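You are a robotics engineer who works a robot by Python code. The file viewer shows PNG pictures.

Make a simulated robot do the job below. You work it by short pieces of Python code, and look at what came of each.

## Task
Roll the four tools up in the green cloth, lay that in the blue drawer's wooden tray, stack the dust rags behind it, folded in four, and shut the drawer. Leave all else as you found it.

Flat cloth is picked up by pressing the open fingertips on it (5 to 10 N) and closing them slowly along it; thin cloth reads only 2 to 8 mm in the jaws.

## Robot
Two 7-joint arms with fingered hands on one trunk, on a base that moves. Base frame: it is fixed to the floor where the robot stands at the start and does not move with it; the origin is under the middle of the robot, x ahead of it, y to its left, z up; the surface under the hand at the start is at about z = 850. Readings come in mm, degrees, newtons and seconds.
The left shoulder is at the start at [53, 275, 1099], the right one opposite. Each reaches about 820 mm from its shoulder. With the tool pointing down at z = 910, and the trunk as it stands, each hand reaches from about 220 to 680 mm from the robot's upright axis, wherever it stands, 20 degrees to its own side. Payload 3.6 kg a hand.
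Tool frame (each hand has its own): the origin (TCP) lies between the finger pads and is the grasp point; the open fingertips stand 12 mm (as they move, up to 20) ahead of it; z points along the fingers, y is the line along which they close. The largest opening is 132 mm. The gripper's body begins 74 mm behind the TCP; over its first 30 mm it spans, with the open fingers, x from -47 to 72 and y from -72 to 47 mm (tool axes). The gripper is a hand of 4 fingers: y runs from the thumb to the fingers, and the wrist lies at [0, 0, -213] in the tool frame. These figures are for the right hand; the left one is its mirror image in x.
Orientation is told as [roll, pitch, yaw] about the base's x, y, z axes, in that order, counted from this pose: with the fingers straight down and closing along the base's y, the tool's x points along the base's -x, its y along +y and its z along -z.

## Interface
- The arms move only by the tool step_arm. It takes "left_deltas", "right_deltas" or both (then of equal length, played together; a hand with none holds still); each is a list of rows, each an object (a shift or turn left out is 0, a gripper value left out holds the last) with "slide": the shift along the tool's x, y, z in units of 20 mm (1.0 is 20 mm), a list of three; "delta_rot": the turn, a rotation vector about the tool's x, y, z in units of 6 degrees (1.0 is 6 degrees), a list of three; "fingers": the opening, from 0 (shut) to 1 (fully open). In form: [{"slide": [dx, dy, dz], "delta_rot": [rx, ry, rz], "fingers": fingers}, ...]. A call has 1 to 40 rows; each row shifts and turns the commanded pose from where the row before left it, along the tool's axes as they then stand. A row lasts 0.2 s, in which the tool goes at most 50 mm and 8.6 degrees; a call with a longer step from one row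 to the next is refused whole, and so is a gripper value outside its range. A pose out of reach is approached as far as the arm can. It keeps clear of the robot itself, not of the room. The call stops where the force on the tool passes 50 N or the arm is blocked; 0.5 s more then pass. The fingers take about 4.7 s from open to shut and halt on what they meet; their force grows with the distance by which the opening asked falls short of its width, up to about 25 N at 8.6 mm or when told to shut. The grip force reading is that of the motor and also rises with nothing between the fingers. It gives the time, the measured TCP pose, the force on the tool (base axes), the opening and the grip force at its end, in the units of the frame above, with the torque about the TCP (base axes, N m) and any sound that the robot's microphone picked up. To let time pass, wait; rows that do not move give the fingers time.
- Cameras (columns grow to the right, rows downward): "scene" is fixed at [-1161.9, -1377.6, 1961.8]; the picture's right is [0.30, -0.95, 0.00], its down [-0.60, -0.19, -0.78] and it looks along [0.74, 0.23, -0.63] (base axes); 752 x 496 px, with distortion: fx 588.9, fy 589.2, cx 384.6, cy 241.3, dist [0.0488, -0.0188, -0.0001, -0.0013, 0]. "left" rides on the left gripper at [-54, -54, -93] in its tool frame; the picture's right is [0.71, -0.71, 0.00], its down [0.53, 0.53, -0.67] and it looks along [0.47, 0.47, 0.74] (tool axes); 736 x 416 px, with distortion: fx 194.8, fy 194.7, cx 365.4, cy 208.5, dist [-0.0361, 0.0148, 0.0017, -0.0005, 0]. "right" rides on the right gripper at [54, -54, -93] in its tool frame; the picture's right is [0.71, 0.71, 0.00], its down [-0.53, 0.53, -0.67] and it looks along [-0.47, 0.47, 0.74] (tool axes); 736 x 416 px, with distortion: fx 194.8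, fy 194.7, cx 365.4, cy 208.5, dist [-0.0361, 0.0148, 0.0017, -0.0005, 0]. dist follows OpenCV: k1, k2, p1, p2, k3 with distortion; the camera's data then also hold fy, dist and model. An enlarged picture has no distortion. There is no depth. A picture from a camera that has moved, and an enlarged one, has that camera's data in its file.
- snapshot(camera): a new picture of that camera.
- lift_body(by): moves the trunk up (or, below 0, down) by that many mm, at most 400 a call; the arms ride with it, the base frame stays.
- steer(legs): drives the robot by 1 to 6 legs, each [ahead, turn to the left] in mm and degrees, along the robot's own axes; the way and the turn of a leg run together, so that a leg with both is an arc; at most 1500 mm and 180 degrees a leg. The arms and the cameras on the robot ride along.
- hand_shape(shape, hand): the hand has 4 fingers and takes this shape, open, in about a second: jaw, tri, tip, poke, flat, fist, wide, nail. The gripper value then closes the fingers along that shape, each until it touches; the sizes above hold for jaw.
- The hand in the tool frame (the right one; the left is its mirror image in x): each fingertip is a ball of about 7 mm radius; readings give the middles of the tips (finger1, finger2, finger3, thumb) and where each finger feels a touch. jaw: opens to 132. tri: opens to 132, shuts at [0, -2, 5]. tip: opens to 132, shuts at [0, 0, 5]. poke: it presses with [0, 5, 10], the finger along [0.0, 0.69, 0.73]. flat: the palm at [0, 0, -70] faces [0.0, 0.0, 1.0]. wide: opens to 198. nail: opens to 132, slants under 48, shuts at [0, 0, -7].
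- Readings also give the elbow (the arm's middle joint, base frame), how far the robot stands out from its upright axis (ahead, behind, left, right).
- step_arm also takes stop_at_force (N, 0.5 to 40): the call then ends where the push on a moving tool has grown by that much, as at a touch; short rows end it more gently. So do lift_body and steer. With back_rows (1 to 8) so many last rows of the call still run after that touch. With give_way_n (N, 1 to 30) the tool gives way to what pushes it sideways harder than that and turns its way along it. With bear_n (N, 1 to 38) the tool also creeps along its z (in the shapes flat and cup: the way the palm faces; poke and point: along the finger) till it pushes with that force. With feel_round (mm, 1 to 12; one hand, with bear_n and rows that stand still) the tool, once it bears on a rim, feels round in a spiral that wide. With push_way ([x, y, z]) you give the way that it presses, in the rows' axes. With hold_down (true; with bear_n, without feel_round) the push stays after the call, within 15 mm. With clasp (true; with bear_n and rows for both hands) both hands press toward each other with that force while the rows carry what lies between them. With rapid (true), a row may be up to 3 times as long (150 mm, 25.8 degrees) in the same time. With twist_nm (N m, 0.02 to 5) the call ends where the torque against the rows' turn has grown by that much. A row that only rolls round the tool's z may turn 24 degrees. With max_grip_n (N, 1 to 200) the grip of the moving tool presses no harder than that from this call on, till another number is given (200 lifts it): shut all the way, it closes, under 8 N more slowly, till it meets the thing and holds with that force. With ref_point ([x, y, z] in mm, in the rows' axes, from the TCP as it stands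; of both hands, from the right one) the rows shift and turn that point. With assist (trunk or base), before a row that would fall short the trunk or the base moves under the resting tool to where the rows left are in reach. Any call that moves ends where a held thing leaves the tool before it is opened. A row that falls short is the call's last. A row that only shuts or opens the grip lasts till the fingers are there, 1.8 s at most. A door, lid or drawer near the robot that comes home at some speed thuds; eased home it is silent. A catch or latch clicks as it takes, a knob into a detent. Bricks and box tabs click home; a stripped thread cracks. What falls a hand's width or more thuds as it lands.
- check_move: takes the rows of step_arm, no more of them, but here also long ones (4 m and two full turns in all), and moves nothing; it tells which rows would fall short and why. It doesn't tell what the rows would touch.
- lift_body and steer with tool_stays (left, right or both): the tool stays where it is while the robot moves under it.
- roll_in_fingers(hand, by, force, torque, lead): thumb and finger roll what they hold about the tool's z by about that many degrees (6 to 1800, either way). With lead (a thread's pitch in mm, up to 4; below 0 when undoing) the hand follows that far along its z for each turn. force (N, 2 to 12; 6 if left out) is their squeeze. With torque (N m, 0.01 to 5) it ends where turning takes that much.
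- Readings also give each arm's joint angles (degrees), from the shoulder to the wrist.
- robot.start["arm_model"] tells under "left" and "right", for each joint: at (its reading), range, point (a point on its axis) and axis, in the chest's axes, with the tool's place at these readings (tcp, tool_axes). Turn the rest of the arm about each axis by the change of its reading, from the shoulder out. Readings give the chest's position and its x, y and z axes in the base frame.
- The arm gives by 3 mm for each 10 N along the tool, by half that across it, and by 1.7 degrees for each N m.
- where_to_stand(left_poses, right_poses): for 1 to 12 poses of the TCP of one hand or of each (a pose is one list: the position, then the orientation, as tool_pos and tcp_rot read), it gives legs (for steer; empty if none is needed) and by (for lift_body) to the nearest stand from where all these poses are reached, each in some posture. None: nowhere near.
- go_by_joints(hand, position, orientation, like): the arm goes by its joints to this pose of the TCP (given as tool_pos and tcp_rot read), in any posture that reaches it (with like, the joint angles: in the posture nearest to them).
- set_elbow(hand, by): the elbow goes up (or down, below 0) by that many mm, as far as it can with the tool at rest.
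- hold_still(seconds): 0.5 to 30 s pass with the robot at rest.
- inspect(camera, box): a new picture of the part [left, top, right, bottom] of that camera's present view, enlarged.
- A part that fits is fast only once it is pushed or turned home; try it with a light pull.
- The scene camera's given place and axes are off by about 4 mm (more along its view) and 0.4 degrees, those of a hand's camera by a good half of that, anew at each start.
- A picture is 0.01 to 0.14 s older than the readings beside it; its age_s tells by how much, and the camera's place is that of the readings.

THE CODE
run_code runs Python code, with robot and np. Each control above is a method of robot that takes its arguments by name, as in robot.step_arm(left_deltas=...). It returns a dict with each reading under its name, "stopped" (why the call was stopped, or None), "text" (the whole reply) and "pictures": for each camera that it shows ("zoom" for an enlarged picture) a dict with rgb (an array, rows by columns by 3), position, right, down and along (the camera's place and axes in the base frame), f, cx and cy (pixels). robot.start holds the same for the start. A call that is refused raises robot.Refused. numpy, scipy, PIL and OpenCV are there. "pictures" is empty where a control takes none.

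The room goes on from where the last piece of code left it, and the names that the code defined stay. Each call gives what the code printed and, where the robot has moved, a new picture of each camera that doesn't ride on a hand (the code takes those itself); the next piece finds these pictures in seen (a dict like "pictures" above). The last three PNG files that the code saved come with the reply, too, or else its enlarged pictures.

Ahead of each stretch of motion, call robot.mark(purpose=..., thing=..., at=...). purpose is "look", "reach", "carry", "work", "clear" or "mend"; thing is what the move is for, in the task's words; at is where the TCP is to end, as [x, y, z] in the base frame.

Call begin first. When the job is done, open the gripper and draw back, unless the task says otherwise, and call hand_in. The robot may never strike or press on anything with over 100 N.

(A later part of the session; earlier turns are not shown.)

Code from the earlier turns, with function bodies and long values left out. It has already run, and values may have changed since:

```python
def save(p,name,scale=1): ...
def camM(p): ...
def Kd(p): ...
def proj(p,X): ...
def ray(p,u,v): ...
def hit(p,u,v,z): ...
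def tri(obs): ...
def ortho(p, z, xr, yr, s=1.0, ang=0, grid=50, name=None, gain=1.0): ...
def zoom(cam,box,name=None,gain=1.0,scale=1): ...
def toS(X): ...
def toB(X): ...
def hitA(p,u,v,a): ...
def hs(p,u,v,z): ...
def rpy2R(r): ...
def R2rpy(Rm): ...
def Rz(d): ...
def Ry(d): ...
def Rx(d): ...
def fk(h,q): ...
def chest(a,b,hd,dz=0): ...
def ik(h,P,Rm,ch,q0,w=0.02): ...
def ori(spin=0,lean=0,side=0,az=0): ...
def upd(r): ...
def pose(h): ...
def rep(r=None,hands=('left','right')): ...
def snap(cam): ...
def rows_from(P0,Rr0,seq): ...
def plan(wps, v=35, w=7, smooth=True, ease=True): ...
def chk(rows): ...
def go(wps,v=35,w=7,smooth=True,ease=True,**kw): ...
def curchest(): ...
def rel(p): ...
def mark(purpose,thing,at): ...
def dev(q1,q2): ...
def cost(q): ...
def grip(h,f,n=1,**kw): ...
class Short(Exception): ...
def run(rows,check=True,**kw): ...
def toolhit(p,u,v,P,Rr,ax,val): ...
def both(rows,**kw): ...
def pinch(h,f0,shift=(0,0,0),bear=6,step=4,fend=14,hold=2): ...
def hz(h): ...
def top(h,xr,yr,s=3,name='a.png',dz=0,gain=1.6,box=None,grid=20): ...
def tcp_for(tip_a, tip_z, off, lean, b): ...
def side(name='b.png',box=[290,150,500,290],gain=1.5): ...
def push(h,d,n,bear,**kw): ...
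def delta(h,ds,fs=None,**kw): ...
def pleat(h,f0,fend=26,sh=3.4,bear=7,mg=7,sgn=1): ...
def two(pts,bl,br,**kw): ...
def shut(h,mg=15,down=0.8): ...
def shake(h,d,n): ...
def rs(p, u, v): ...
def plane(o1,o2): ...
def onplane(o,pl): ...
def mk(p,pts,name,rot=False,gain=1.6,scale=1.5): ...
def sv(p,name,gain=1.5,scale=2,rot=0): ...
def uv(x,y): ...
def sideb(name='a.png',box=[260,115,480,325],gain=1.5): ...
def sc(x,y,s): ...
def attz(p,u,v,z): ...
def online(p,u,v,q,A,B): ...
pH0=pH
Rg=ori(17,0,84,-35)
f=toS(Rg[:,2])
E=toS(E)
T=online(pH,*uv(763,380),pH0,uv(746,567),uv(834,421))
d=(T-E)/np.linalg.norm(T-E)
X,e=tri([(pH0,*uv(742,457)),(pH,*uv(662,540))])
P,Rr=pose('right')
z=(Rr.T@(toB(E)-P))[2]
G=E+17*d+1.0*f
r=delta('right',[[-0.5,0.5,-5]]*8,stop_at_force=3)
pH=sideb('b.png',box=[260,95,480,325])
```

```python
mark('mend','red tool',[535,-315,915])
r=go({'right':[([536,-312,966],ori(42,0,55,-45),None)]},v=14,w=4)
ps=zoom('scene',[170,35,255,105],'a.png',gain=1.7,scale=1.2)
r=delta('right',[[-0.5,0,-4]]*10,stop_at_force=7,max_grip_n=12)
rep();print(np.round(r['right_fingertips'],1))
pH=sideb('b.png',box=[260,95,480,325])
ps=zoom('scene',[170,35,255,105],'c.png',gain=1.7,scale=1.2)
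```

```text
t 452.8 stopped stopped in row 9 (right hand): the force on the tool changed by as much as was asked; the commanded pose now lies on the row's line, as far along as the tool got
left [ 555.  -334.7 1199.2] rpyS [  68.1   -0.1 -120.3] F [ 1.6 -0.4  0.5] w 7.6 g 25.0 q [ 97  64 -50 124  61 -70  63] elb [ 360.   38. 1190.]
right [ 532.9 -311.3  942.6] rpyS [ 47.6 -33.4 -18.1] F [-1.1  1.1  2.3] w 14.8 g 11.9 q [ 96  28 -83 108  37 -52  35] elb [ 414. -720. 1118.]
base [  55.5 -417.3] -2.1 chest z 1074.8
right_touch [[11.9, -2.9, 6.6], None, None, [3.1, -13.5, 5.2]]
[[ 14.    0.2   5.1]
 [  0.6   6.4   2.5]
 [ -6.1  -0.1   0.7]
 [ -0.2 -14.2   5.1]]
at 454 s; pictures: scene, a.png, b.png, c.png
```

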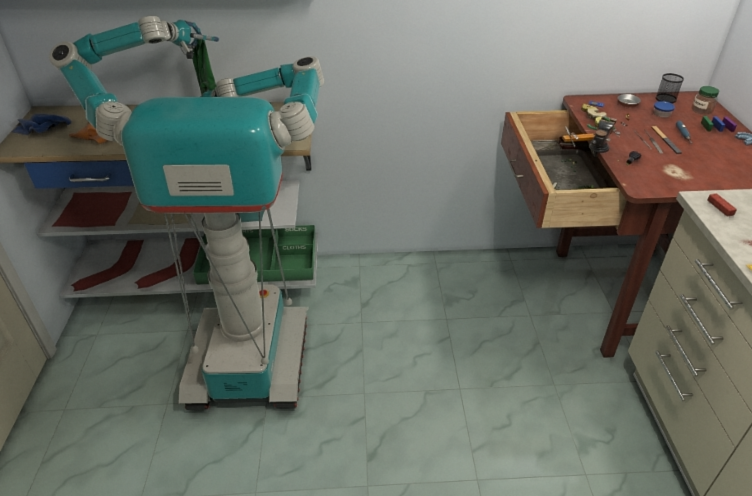

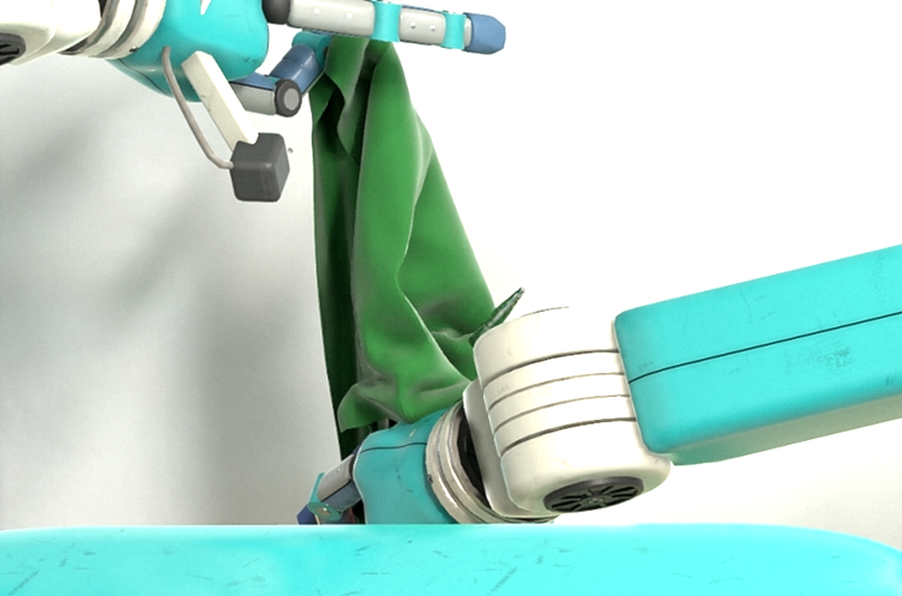

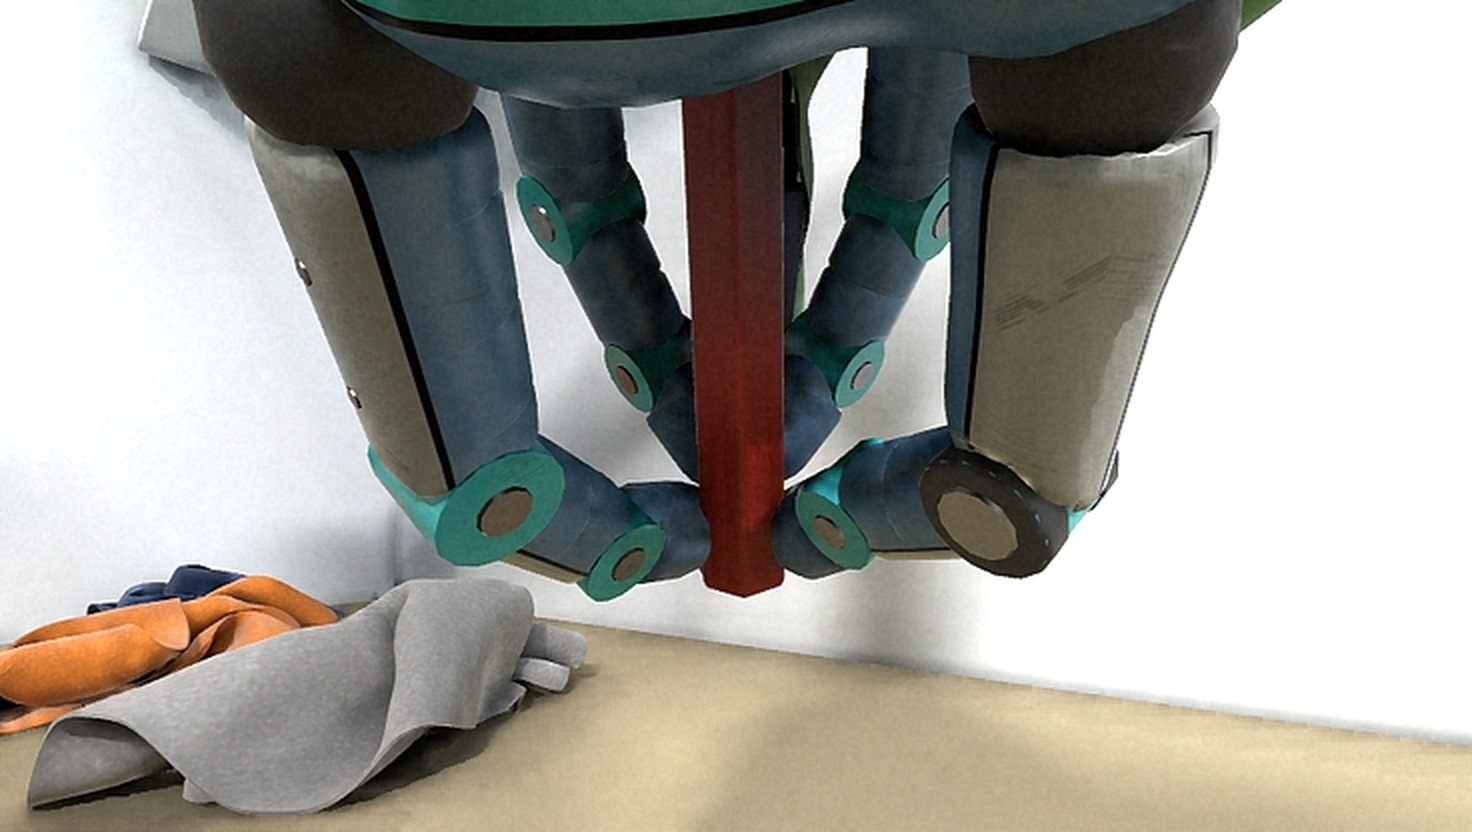

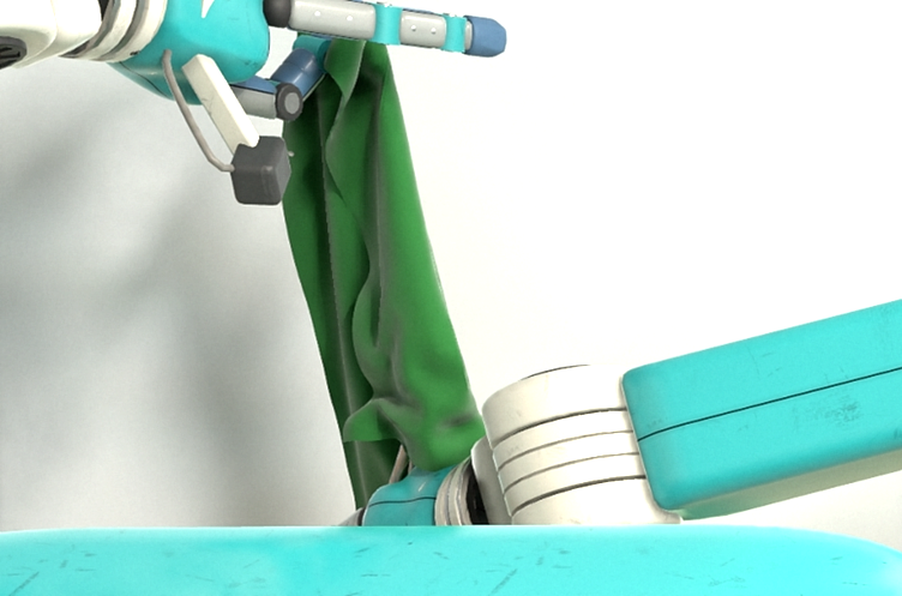

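```python
mark('mend','red tool',[500,-350,925])
r=go({'left':[([555,-335,1234],None,None),([575,-320,1234],None,None)],'right':[([528,-315,916],None,None),([490,-360,918],None,None)]},v=9,w=4)
rep();print(np.round(r['right_fingertips'],1))
pH=sideb('b.png',box=[230,90,510,330])
ps=zoom('scene',[170,35,255,105],'c.png',gain=1.7,scale=1.2)
pl=snap('left');sv(pl,'a.png',gain=1.7)
```

```text
t 458.0 stopped None
left [ 574.7 -320.3 1231.9] rpyS [  67.8   -0.2 -120.3] F [ 1.4 -0.5  0.1] w 7.6 g 25.4 q [ 99  65 -48 117  67 -69  55] elb [ 356.   40. 1198.]
right [ 489.8 -360.5  918.7] rpyS [ 47.1 -33.6 -17.8] F [-1.1  1.   1.9] w 15.1 g 11.8 q [ 90  34 -84 123  29 -59  39] elb [ 407. -765. 1097.]
base [  55.5 -417.3] -2.1 chest z 1074.8
right_touch [[11.5, -3.0, 4.6], None, None, [2.9, -12.3, 5.3]]
[[ 14.    0.2   5.1]
 [  0.6   6.4   2.5]
 [ -7.4  -0.6   0.4]
 [ -0.2 -14.2   5.1]]
at 460 s; pictures: scene, b.png, c.png, a.png
```

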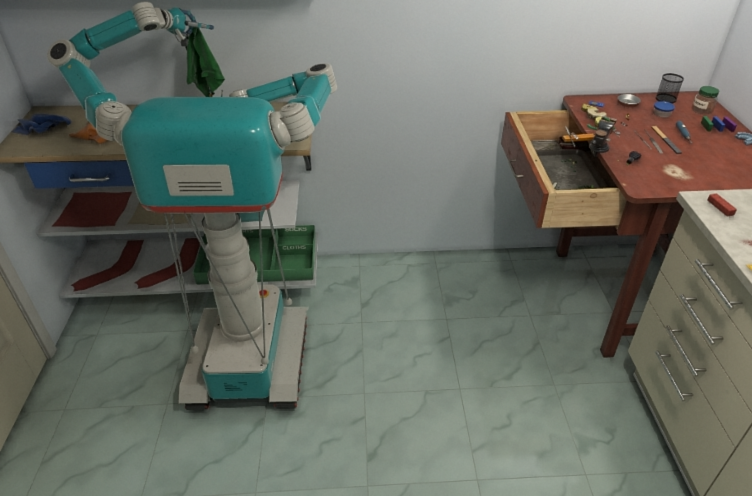

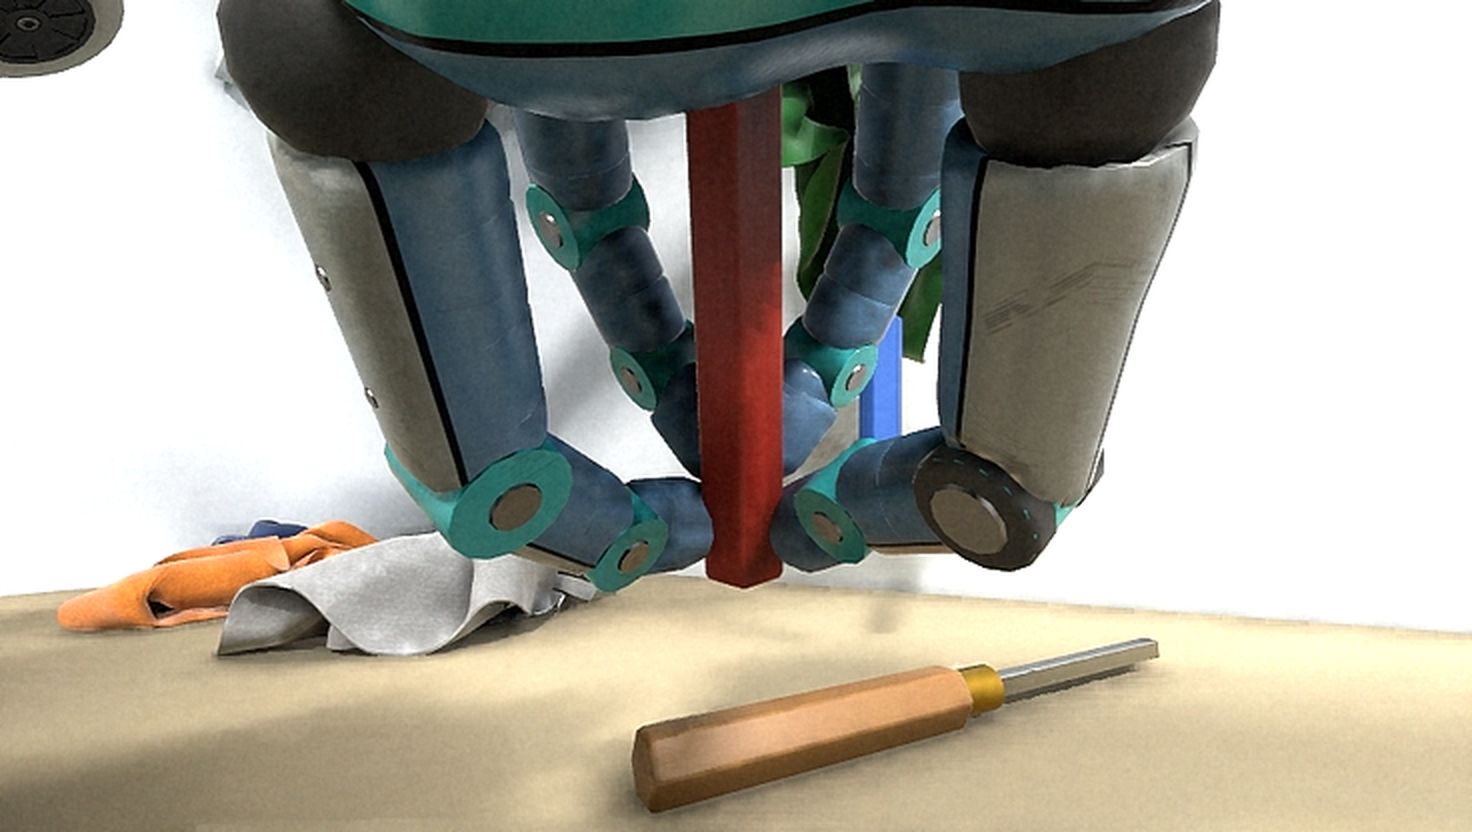

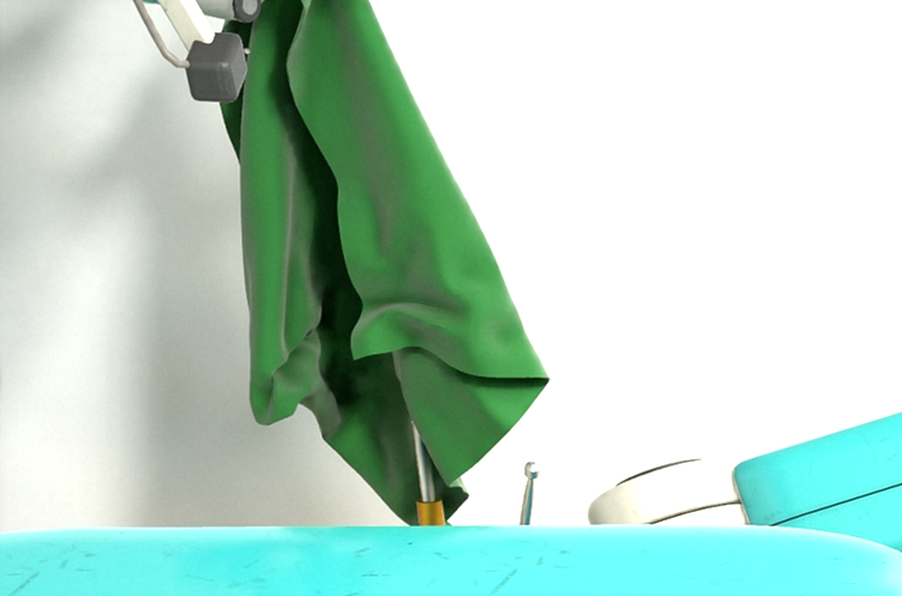

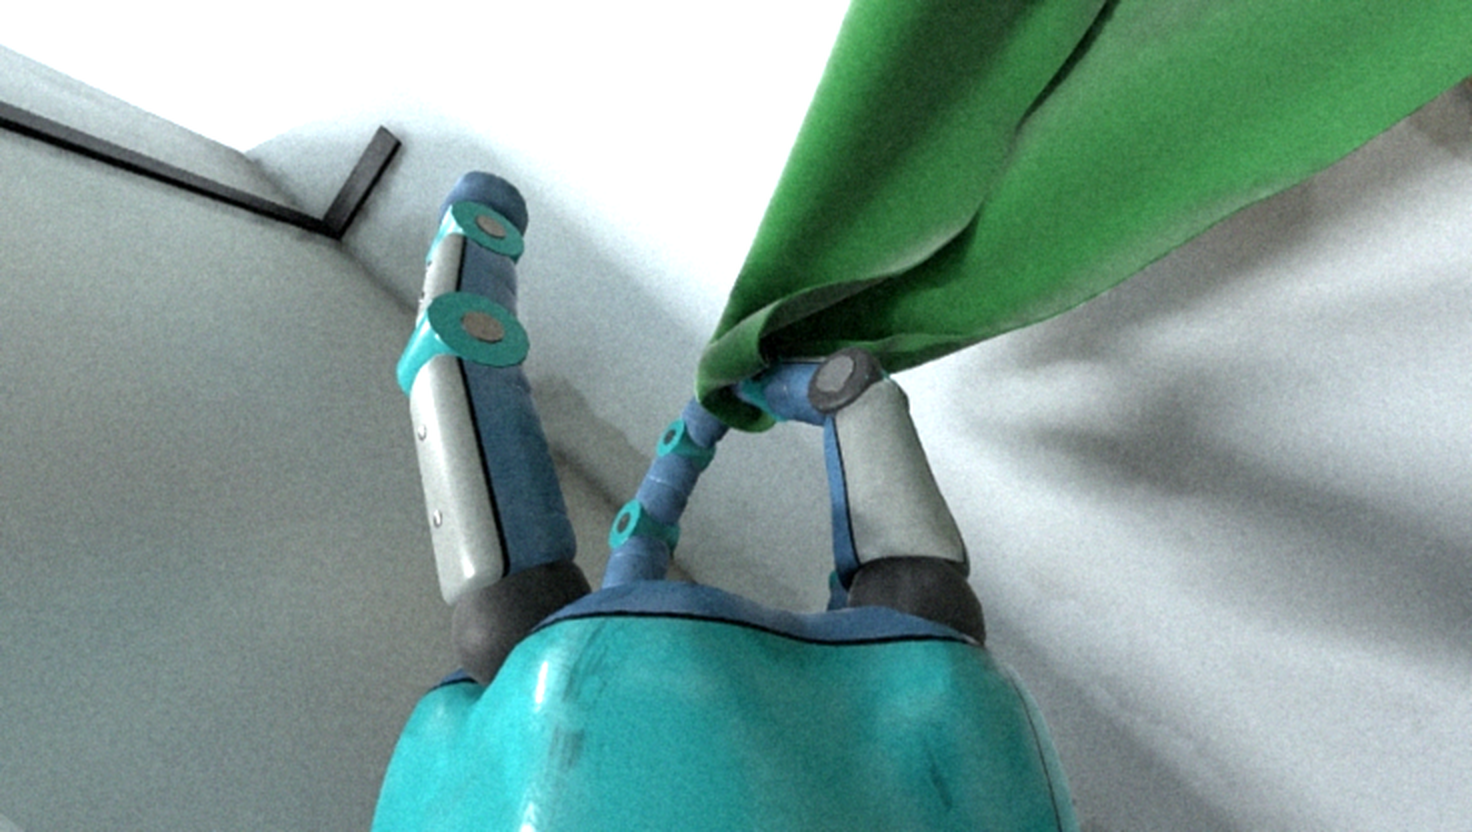

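```python
print([ (j['range']) for j in robot.start['arm_model']['right']['joints']] if 'joints' in robot.start['arm_model']['right'] else robot.start['arm_model']['right'].keys())
for s_ in (-30,-22,-15):
    wp={'right':[([470,-470,925],ori(43,0,25,-65),None),([470,-585,905],ori(45,0,s_+8,-90),None),([470,-590,880],ori(45,0,s_,-90),None)]}
    rows=plan(wp,v=22,w=6);print(s_,robot.check_move(**rows)['text'][:300])
```

```text
dict_keys(['at', 'range', 'point', 'axis', 'slides', 'tcp', 'tool_axes'])
-30 every row is in reach
right fingertips at the last pose, as now bent (base frame): [[633.0, -383.0, 881.0], [648.0, -384.0, 876.0], [651.0, -392.0, 876.0], [640.0, -403.0, 881.0]]
-22 every row is in reach
right fingertips at the last pose, as now bent (base frame): [[633.0, -383.0, 879.0], [649.0, -383.0, 877.0], [652.0, -391.0, 877.0], [640.0, -403.0, 879.0]]
-15 every row is in reach
right fingertips at the last pose, as now bent (base frame): [[633.0, -383.0, 878.0], [649.0, -383.0, 877.0], [652.0, -391.0, 877.0], [640.0, -403.0, 878.0]]
at 465 s; pictures: scene
```

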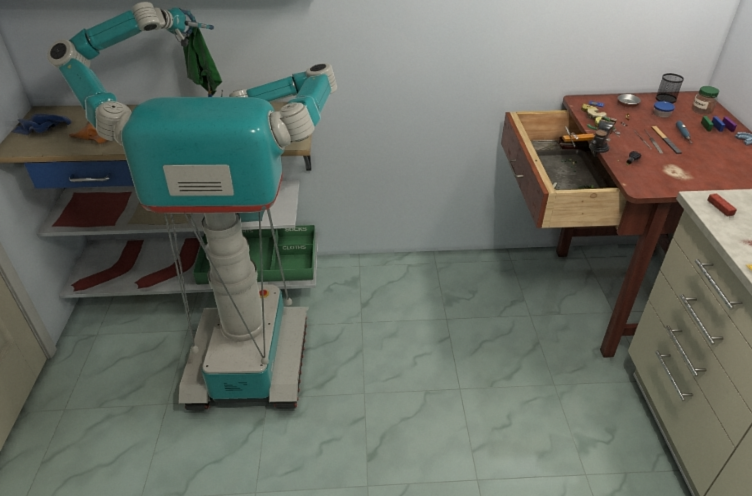

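```python
mark('mend','red tool',[475,-598,868])
wp={'right':[([470,-470,925],ori(43,0,25,-65),None),([475,-592,905],ori(45,0,-22,-90),None),([475,-598,884],ori(45,0,-30,-90),None)]}
r=go(wp,v=22,w=6)
p=snap('right');sv(p,'a.png',rot=180,gain=1.3)
r=delta('right',[[0,0,-3]]*7,stop_at_force=3)
rep()
p=snap('right');sv(p,'b.png',rot=180,gain=1.3)
```

```text
t 472.9 stopped stopped in row 7 (right hand): the force on the tool changed by as much as was asked; the commanded pose now lies on the row's line, as far along as the tool got
left [ 574.7 -320.4 1231.9] rpyS [  67.8   -0.2 -120.3] F [ 1.9 -0.5  0.1] w 7.6 g 25.4 q [ 99  64 -48 117  67 -69  55] elb [ 356.   40. 1198.]
right [ 475.3 -597.8  863.5] rpyS [-22.2  20.9 -49. ] F [0.3 0.1 0.8] w 14.8 g 12.6 q [ 89  43 -85  82 119 -96   8] elb [ 393. -811. 1105.]
base [  55.5 -417.3] -2.1 chest z 1075.6
right_touch [[11.9, -3.2, 5.1], None, None, [2.9, -13.4, 5.3]]
at 474 s; pictures: scene, a.png, b.png
```

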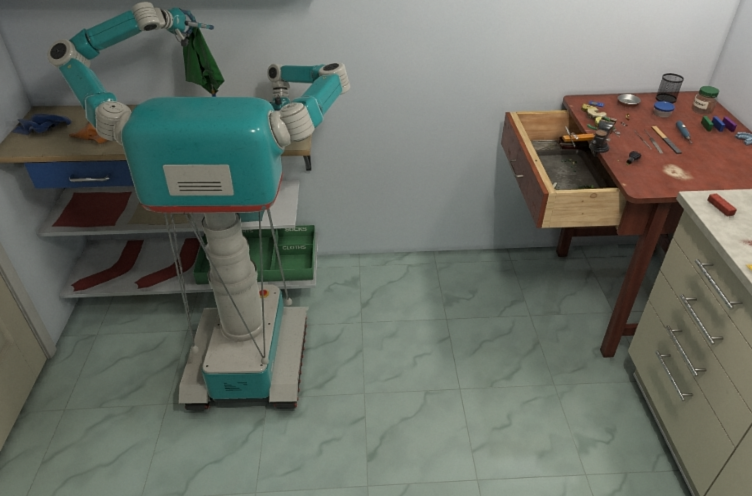

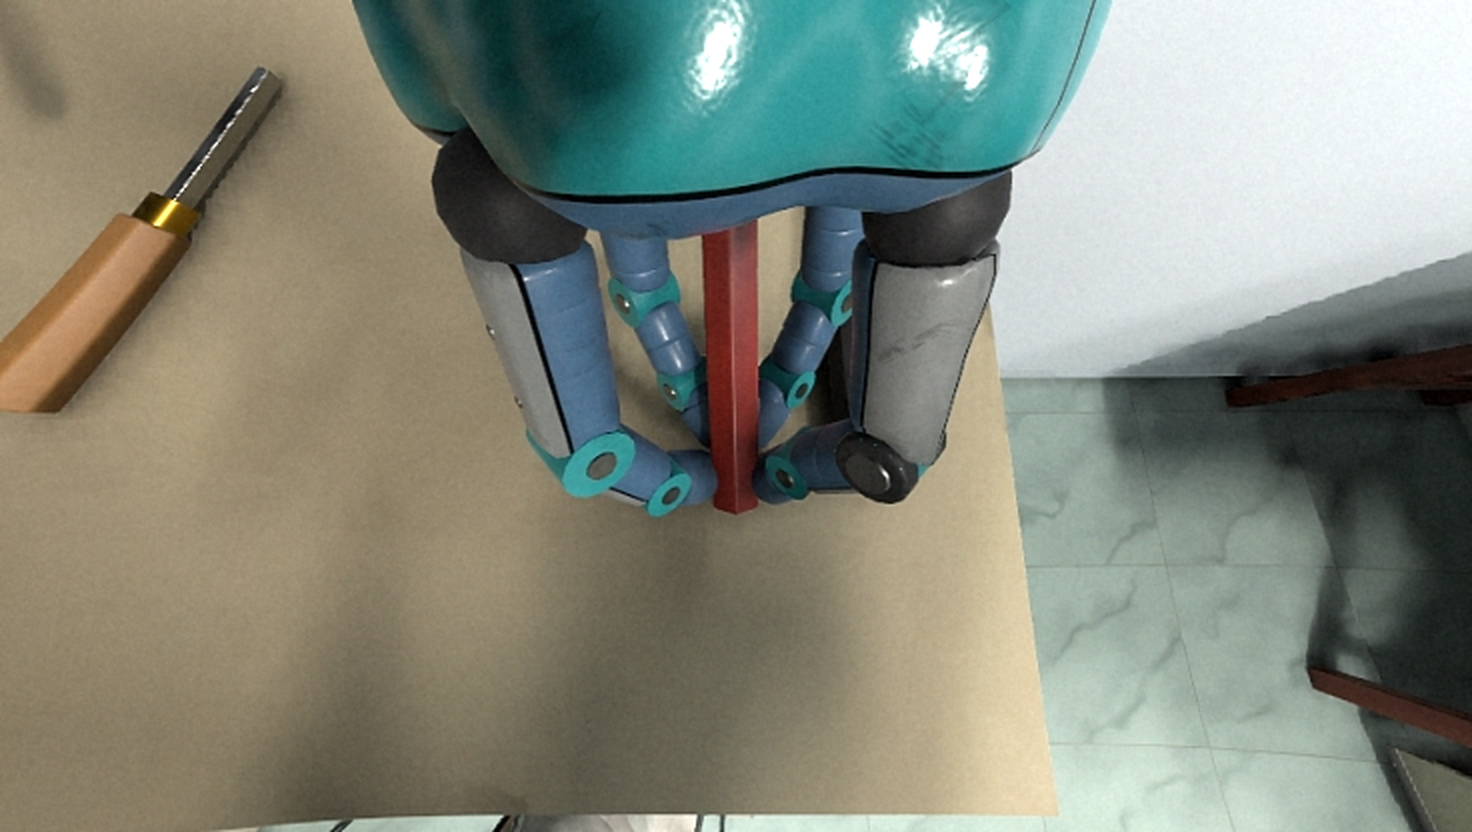

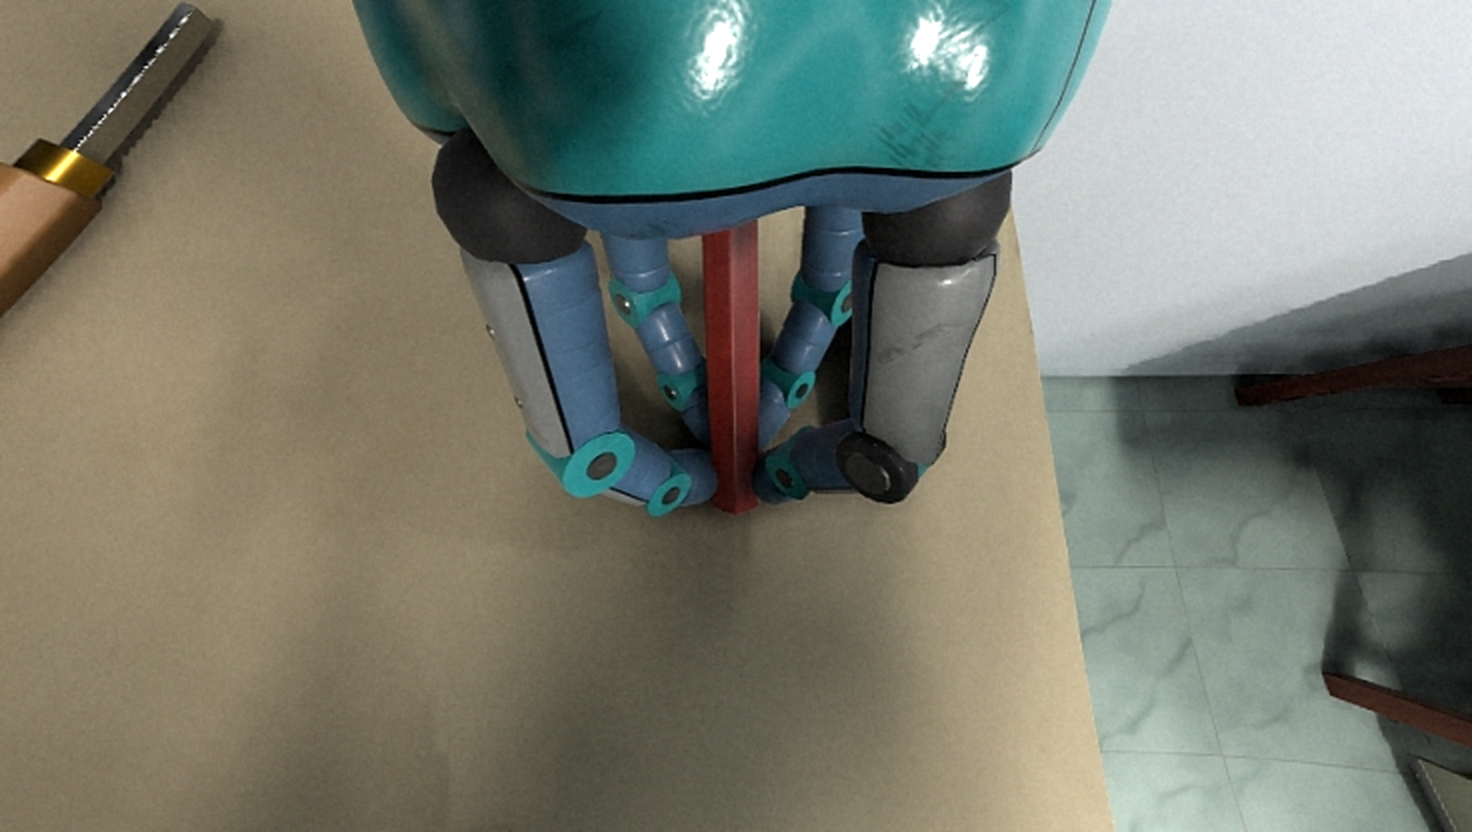

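```python
r=grip('right',36)
mark('mend','blue tool',[520,-400,950])
r=go({'right':[([478,-598,910],None,42),([485,-510,945],ori(45,0,25,-65),44),([520,-405,952],ori(45,0,70,-45),44)]},v=22,w=6)
rep()
pH0=sideb('b.png',box=[230,90,510,330])
ps=zoom('scene',[170,35,255,105],'c.png',gain=1.7,scale=1.2)
```

```text
t 482.4 stopped None
left [ 574.6 -320.2 1232. ] rpyS [  67.8   -0.2 -120.3] F [ 1.5 -0.6 -0.1] w 7.6 g 25.1 q [ 99  64 -48 117  67 -69  55] elb [ 357.   40. 1197.]
right [ 521.6 -405.6  945.2] rpyS [ 62.3 -41.6 -26.1] F [-1.7  0.9  2.3] w 44.3 g 0.0 q [ 77  44 -78 127  11 -52  35] elb [ 380. -834. 1052.]
base [  55.4 -417.3] -2.1 chest z 1075.3
at 483 s; pictures: scene, b.png, c.png
```

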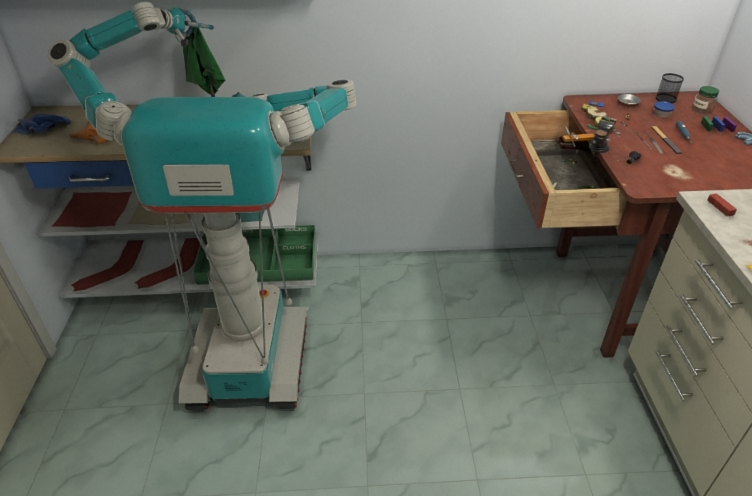

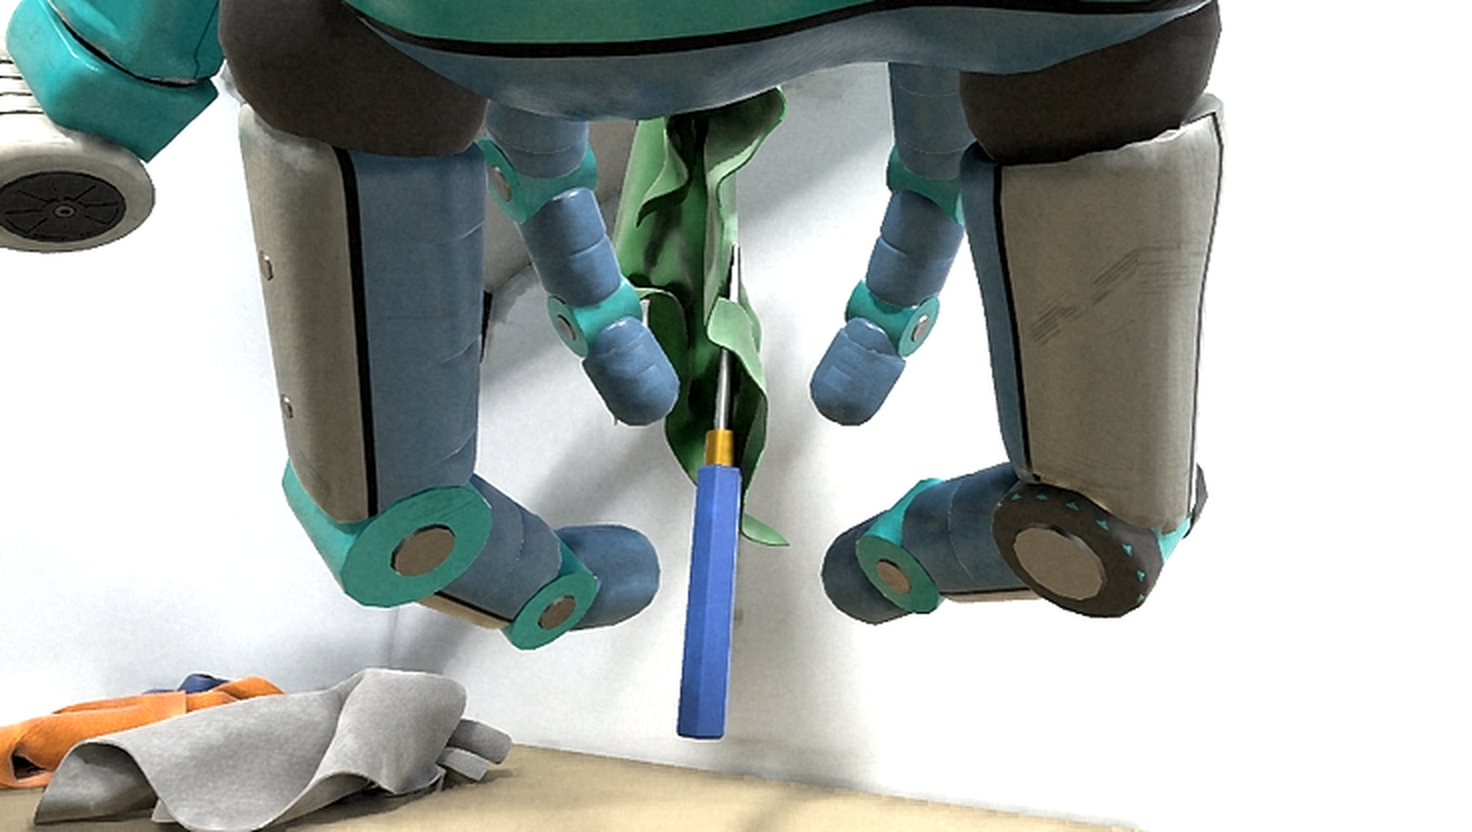

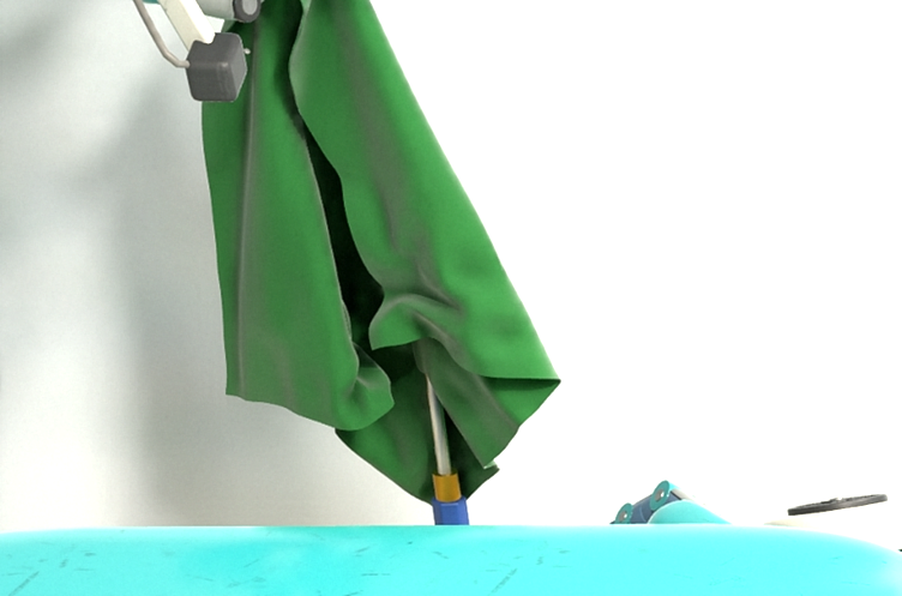

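```python
J,e=tri([(pH0,*uv(719,468)),(ps,*sc(449,500,1.2))]);J=toS(J);print(J,e)
E=online(pH0,*uv(701,734),ps,sc(432,380,1.2),sc(449,500,1.2));print(E,np.linalg.norm(E-J))
P,Rr=pose('right')
for z in range(40,90,8):
    a=attz(pH0,*uv(719,468),z);b=attz(pH0,*uv(701,734),z)
    print(z,toS(P+Rr@a).round(),toS(P+Rr@b).round(),np.linalg.norm(a-b).round(1),np.linalg.norm(attz(pH0,*uv(677,734),z)-attz(pH0,*uv(724,734),z)).round(1))
```

```text
[ 576.3 -335.6  968.1] [1.2280406924556486, 1.2280406924555713]
[ 577.1 -330.7  892.1] 76.2357842727612
40 [ 549. -367.  956.] [ 533. -382.  897.] 63.2 8.9
48 [ 556. -360.  959.] [ 538. -375.  896.] 67.0 9.4
56 [ 562. -353.  962.] [ 544. -369.  896.] 70.9 10.0
64 [ 569. -346.  965.] [ 549. -363.  895.] 74.7 10.5
72 [ 575. -338.  968.] [ 555. -357.  894.] 78.5 11.0
80 [ 582. -331.  971.] [ 560. -350.  894.] 82.3 11.6
88 [ 588. -324.  974.] [ 566. -344.  893.] 86.1 12.1
at 483 s; pictures: none, as the robot has not moved
```

```python
Rg=ori(43,0,77,-45);f=toS(Rg[:,2]);G=np.array([574,-337,943.])
r=go({'right':[(list(G-32*f),Rg,42)]},v=16,w=5)
pH=sideb('a.png',box=[260,95,480,325]);rep(hands=['right'])
```

```text
t 484.6 stopped None
right [ 551.8 -359.2  950.6] rpyS [ 72.2 -41.4 -32.6] F [-1.5  0.9  2.1] w 41.0 g 0.1 q [ 74  36 -76 116   1 -48  38] elb [ 390. -796. 1020.]
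base [  55.4 -417.3] -2.1 chest z 1075.7
at 485 s; pictures: scene, a.png
```

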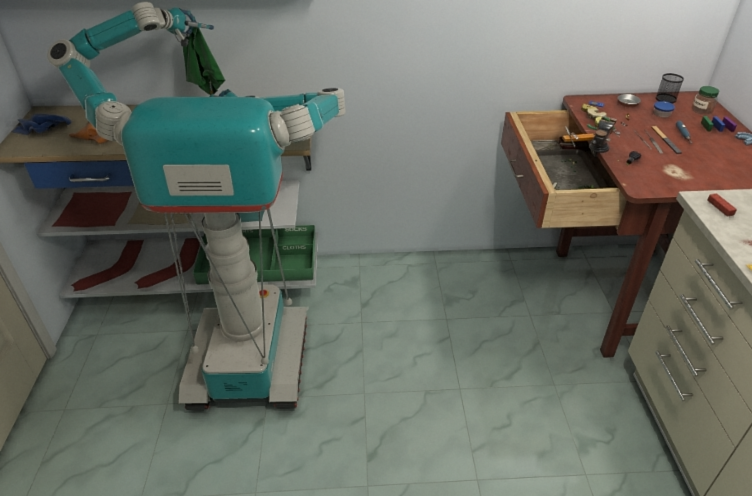

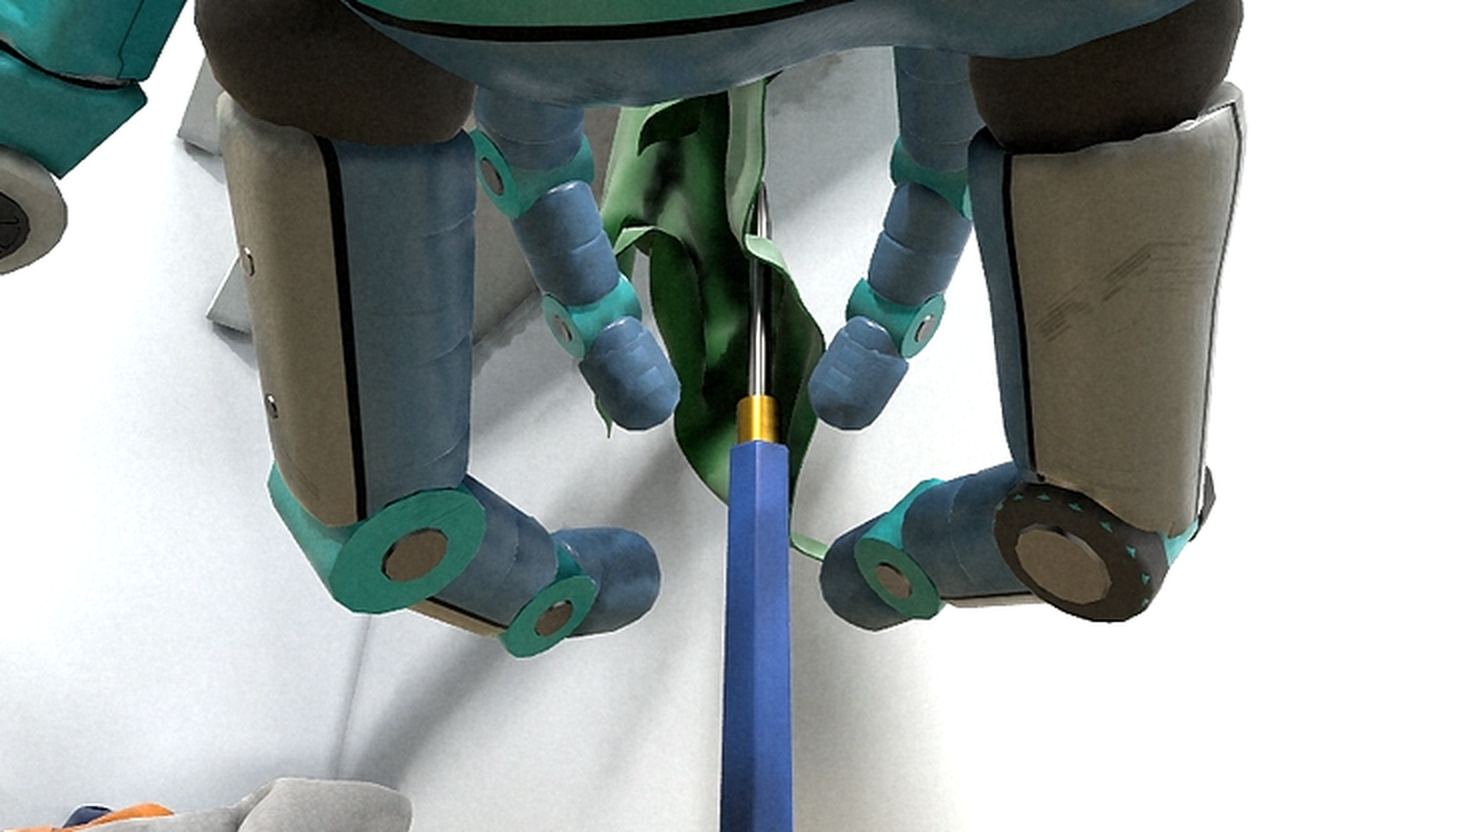

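```python
P,Rr=pose('right')
for a,b in [((719,468),(758,445)),((721,432),(756,398))]:
    X,e=tri([(pH0,*uv(*a)),(pH,*uv(*b))]);print(toS(X),e,(Rr.T@(X-P)).round(1))
pz=sideb('a.png',box=[280,50,440,210])
for z in range(20,60,5):
    print(z,np.linalg.norm(attz(pH,*uv(727,560),z)-attz(pH,*uv(789,560),z)).round(1))
```

```text
[ 577.3 -336.7  968.7] [0.5351824530883309, 0.5351824530882803] [-19.   17.1  28.9]
[ 577.5 -336.8  981. ] [0.3227270317056854, 0.32272703170578554] [-27.3  25.7  26. ]
20 11.5
25 12.0
30 12.5
35 13.0
40 13.5
45 14.0
50 14.5
55 15.0
at 485 s; pictures: a.png
```

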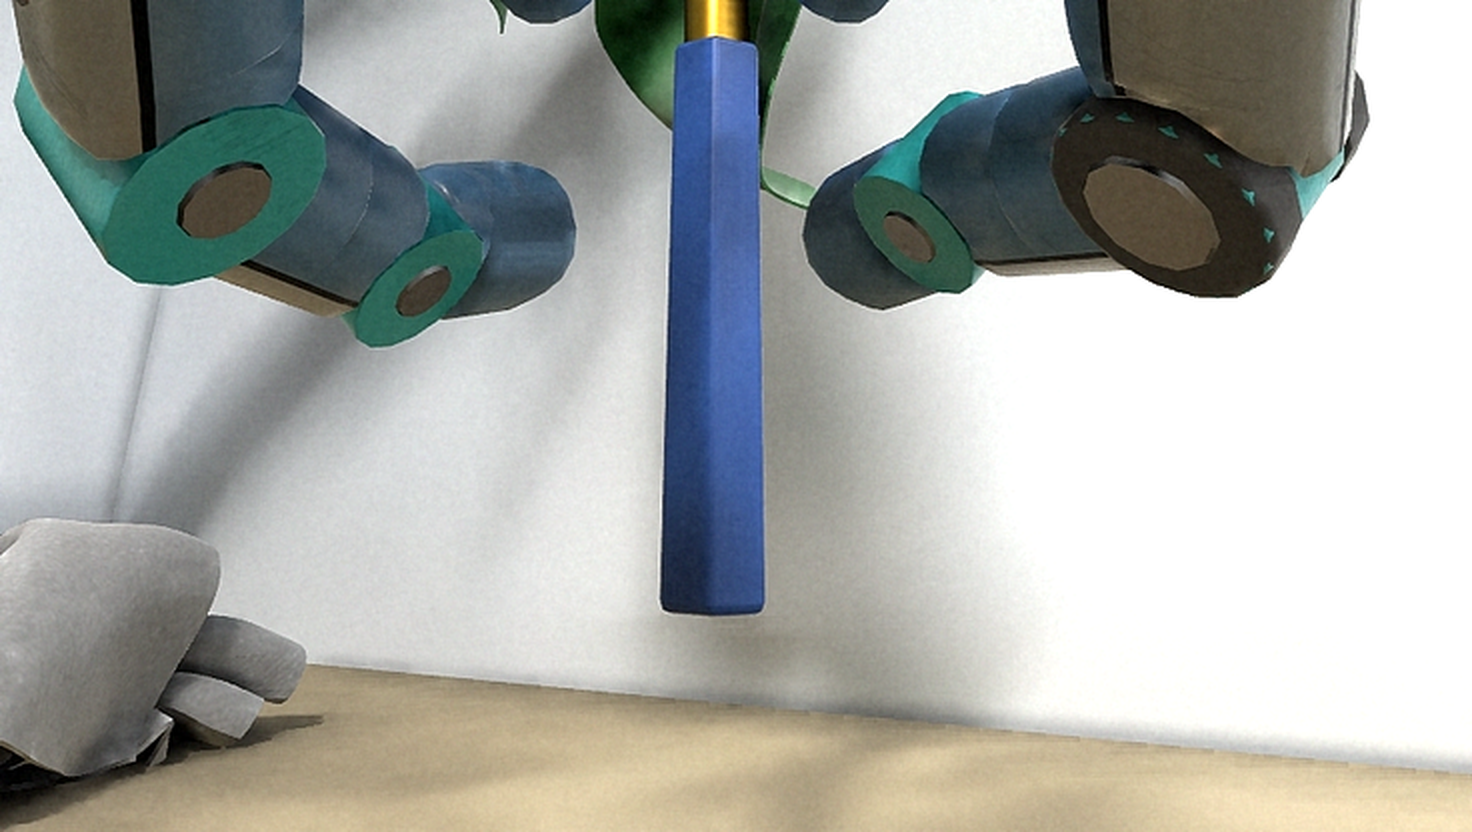

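```python
G=np.array([577.5,-337,940.])
mark('mend','blue tool',list(G))
r=go({'right':[(list(G),Rg,40)]},v=12)
pH=sideb('a.png',box=[260,95,480,325])
r=grip('right',0,n=2,max_grip_n=10)
rep(hands=['right']);print(np.round(r['right_fingertips'],1))
pH=sideb('b.png',box=[260,95,480,325])
```

```text
t 487.7 stopped None
right [ 577.8 -337.6  939.9] rpyS [ 72.4 -41.7 -33.3] F [-1.7  1.2  2.4] w 11.2 g 10.1 q [ 75  31 -76 107   0 -45  38] elb [ 395. -770. 1011.]
base [  55.5 -417.3] -2.1 chest z 1075.7
right_touch [None, [-2.6, 11.9, 5.6], [-12.6, 3.0, 6.2], None]
[[  6.3   0.2   1.7]
 [  0.2  15.    4.5]
 [-15.    0.    5.8]
 [ -0.1  -6.4   2.5]]
at 488 s; pictures: scene, a.png, b.png
```

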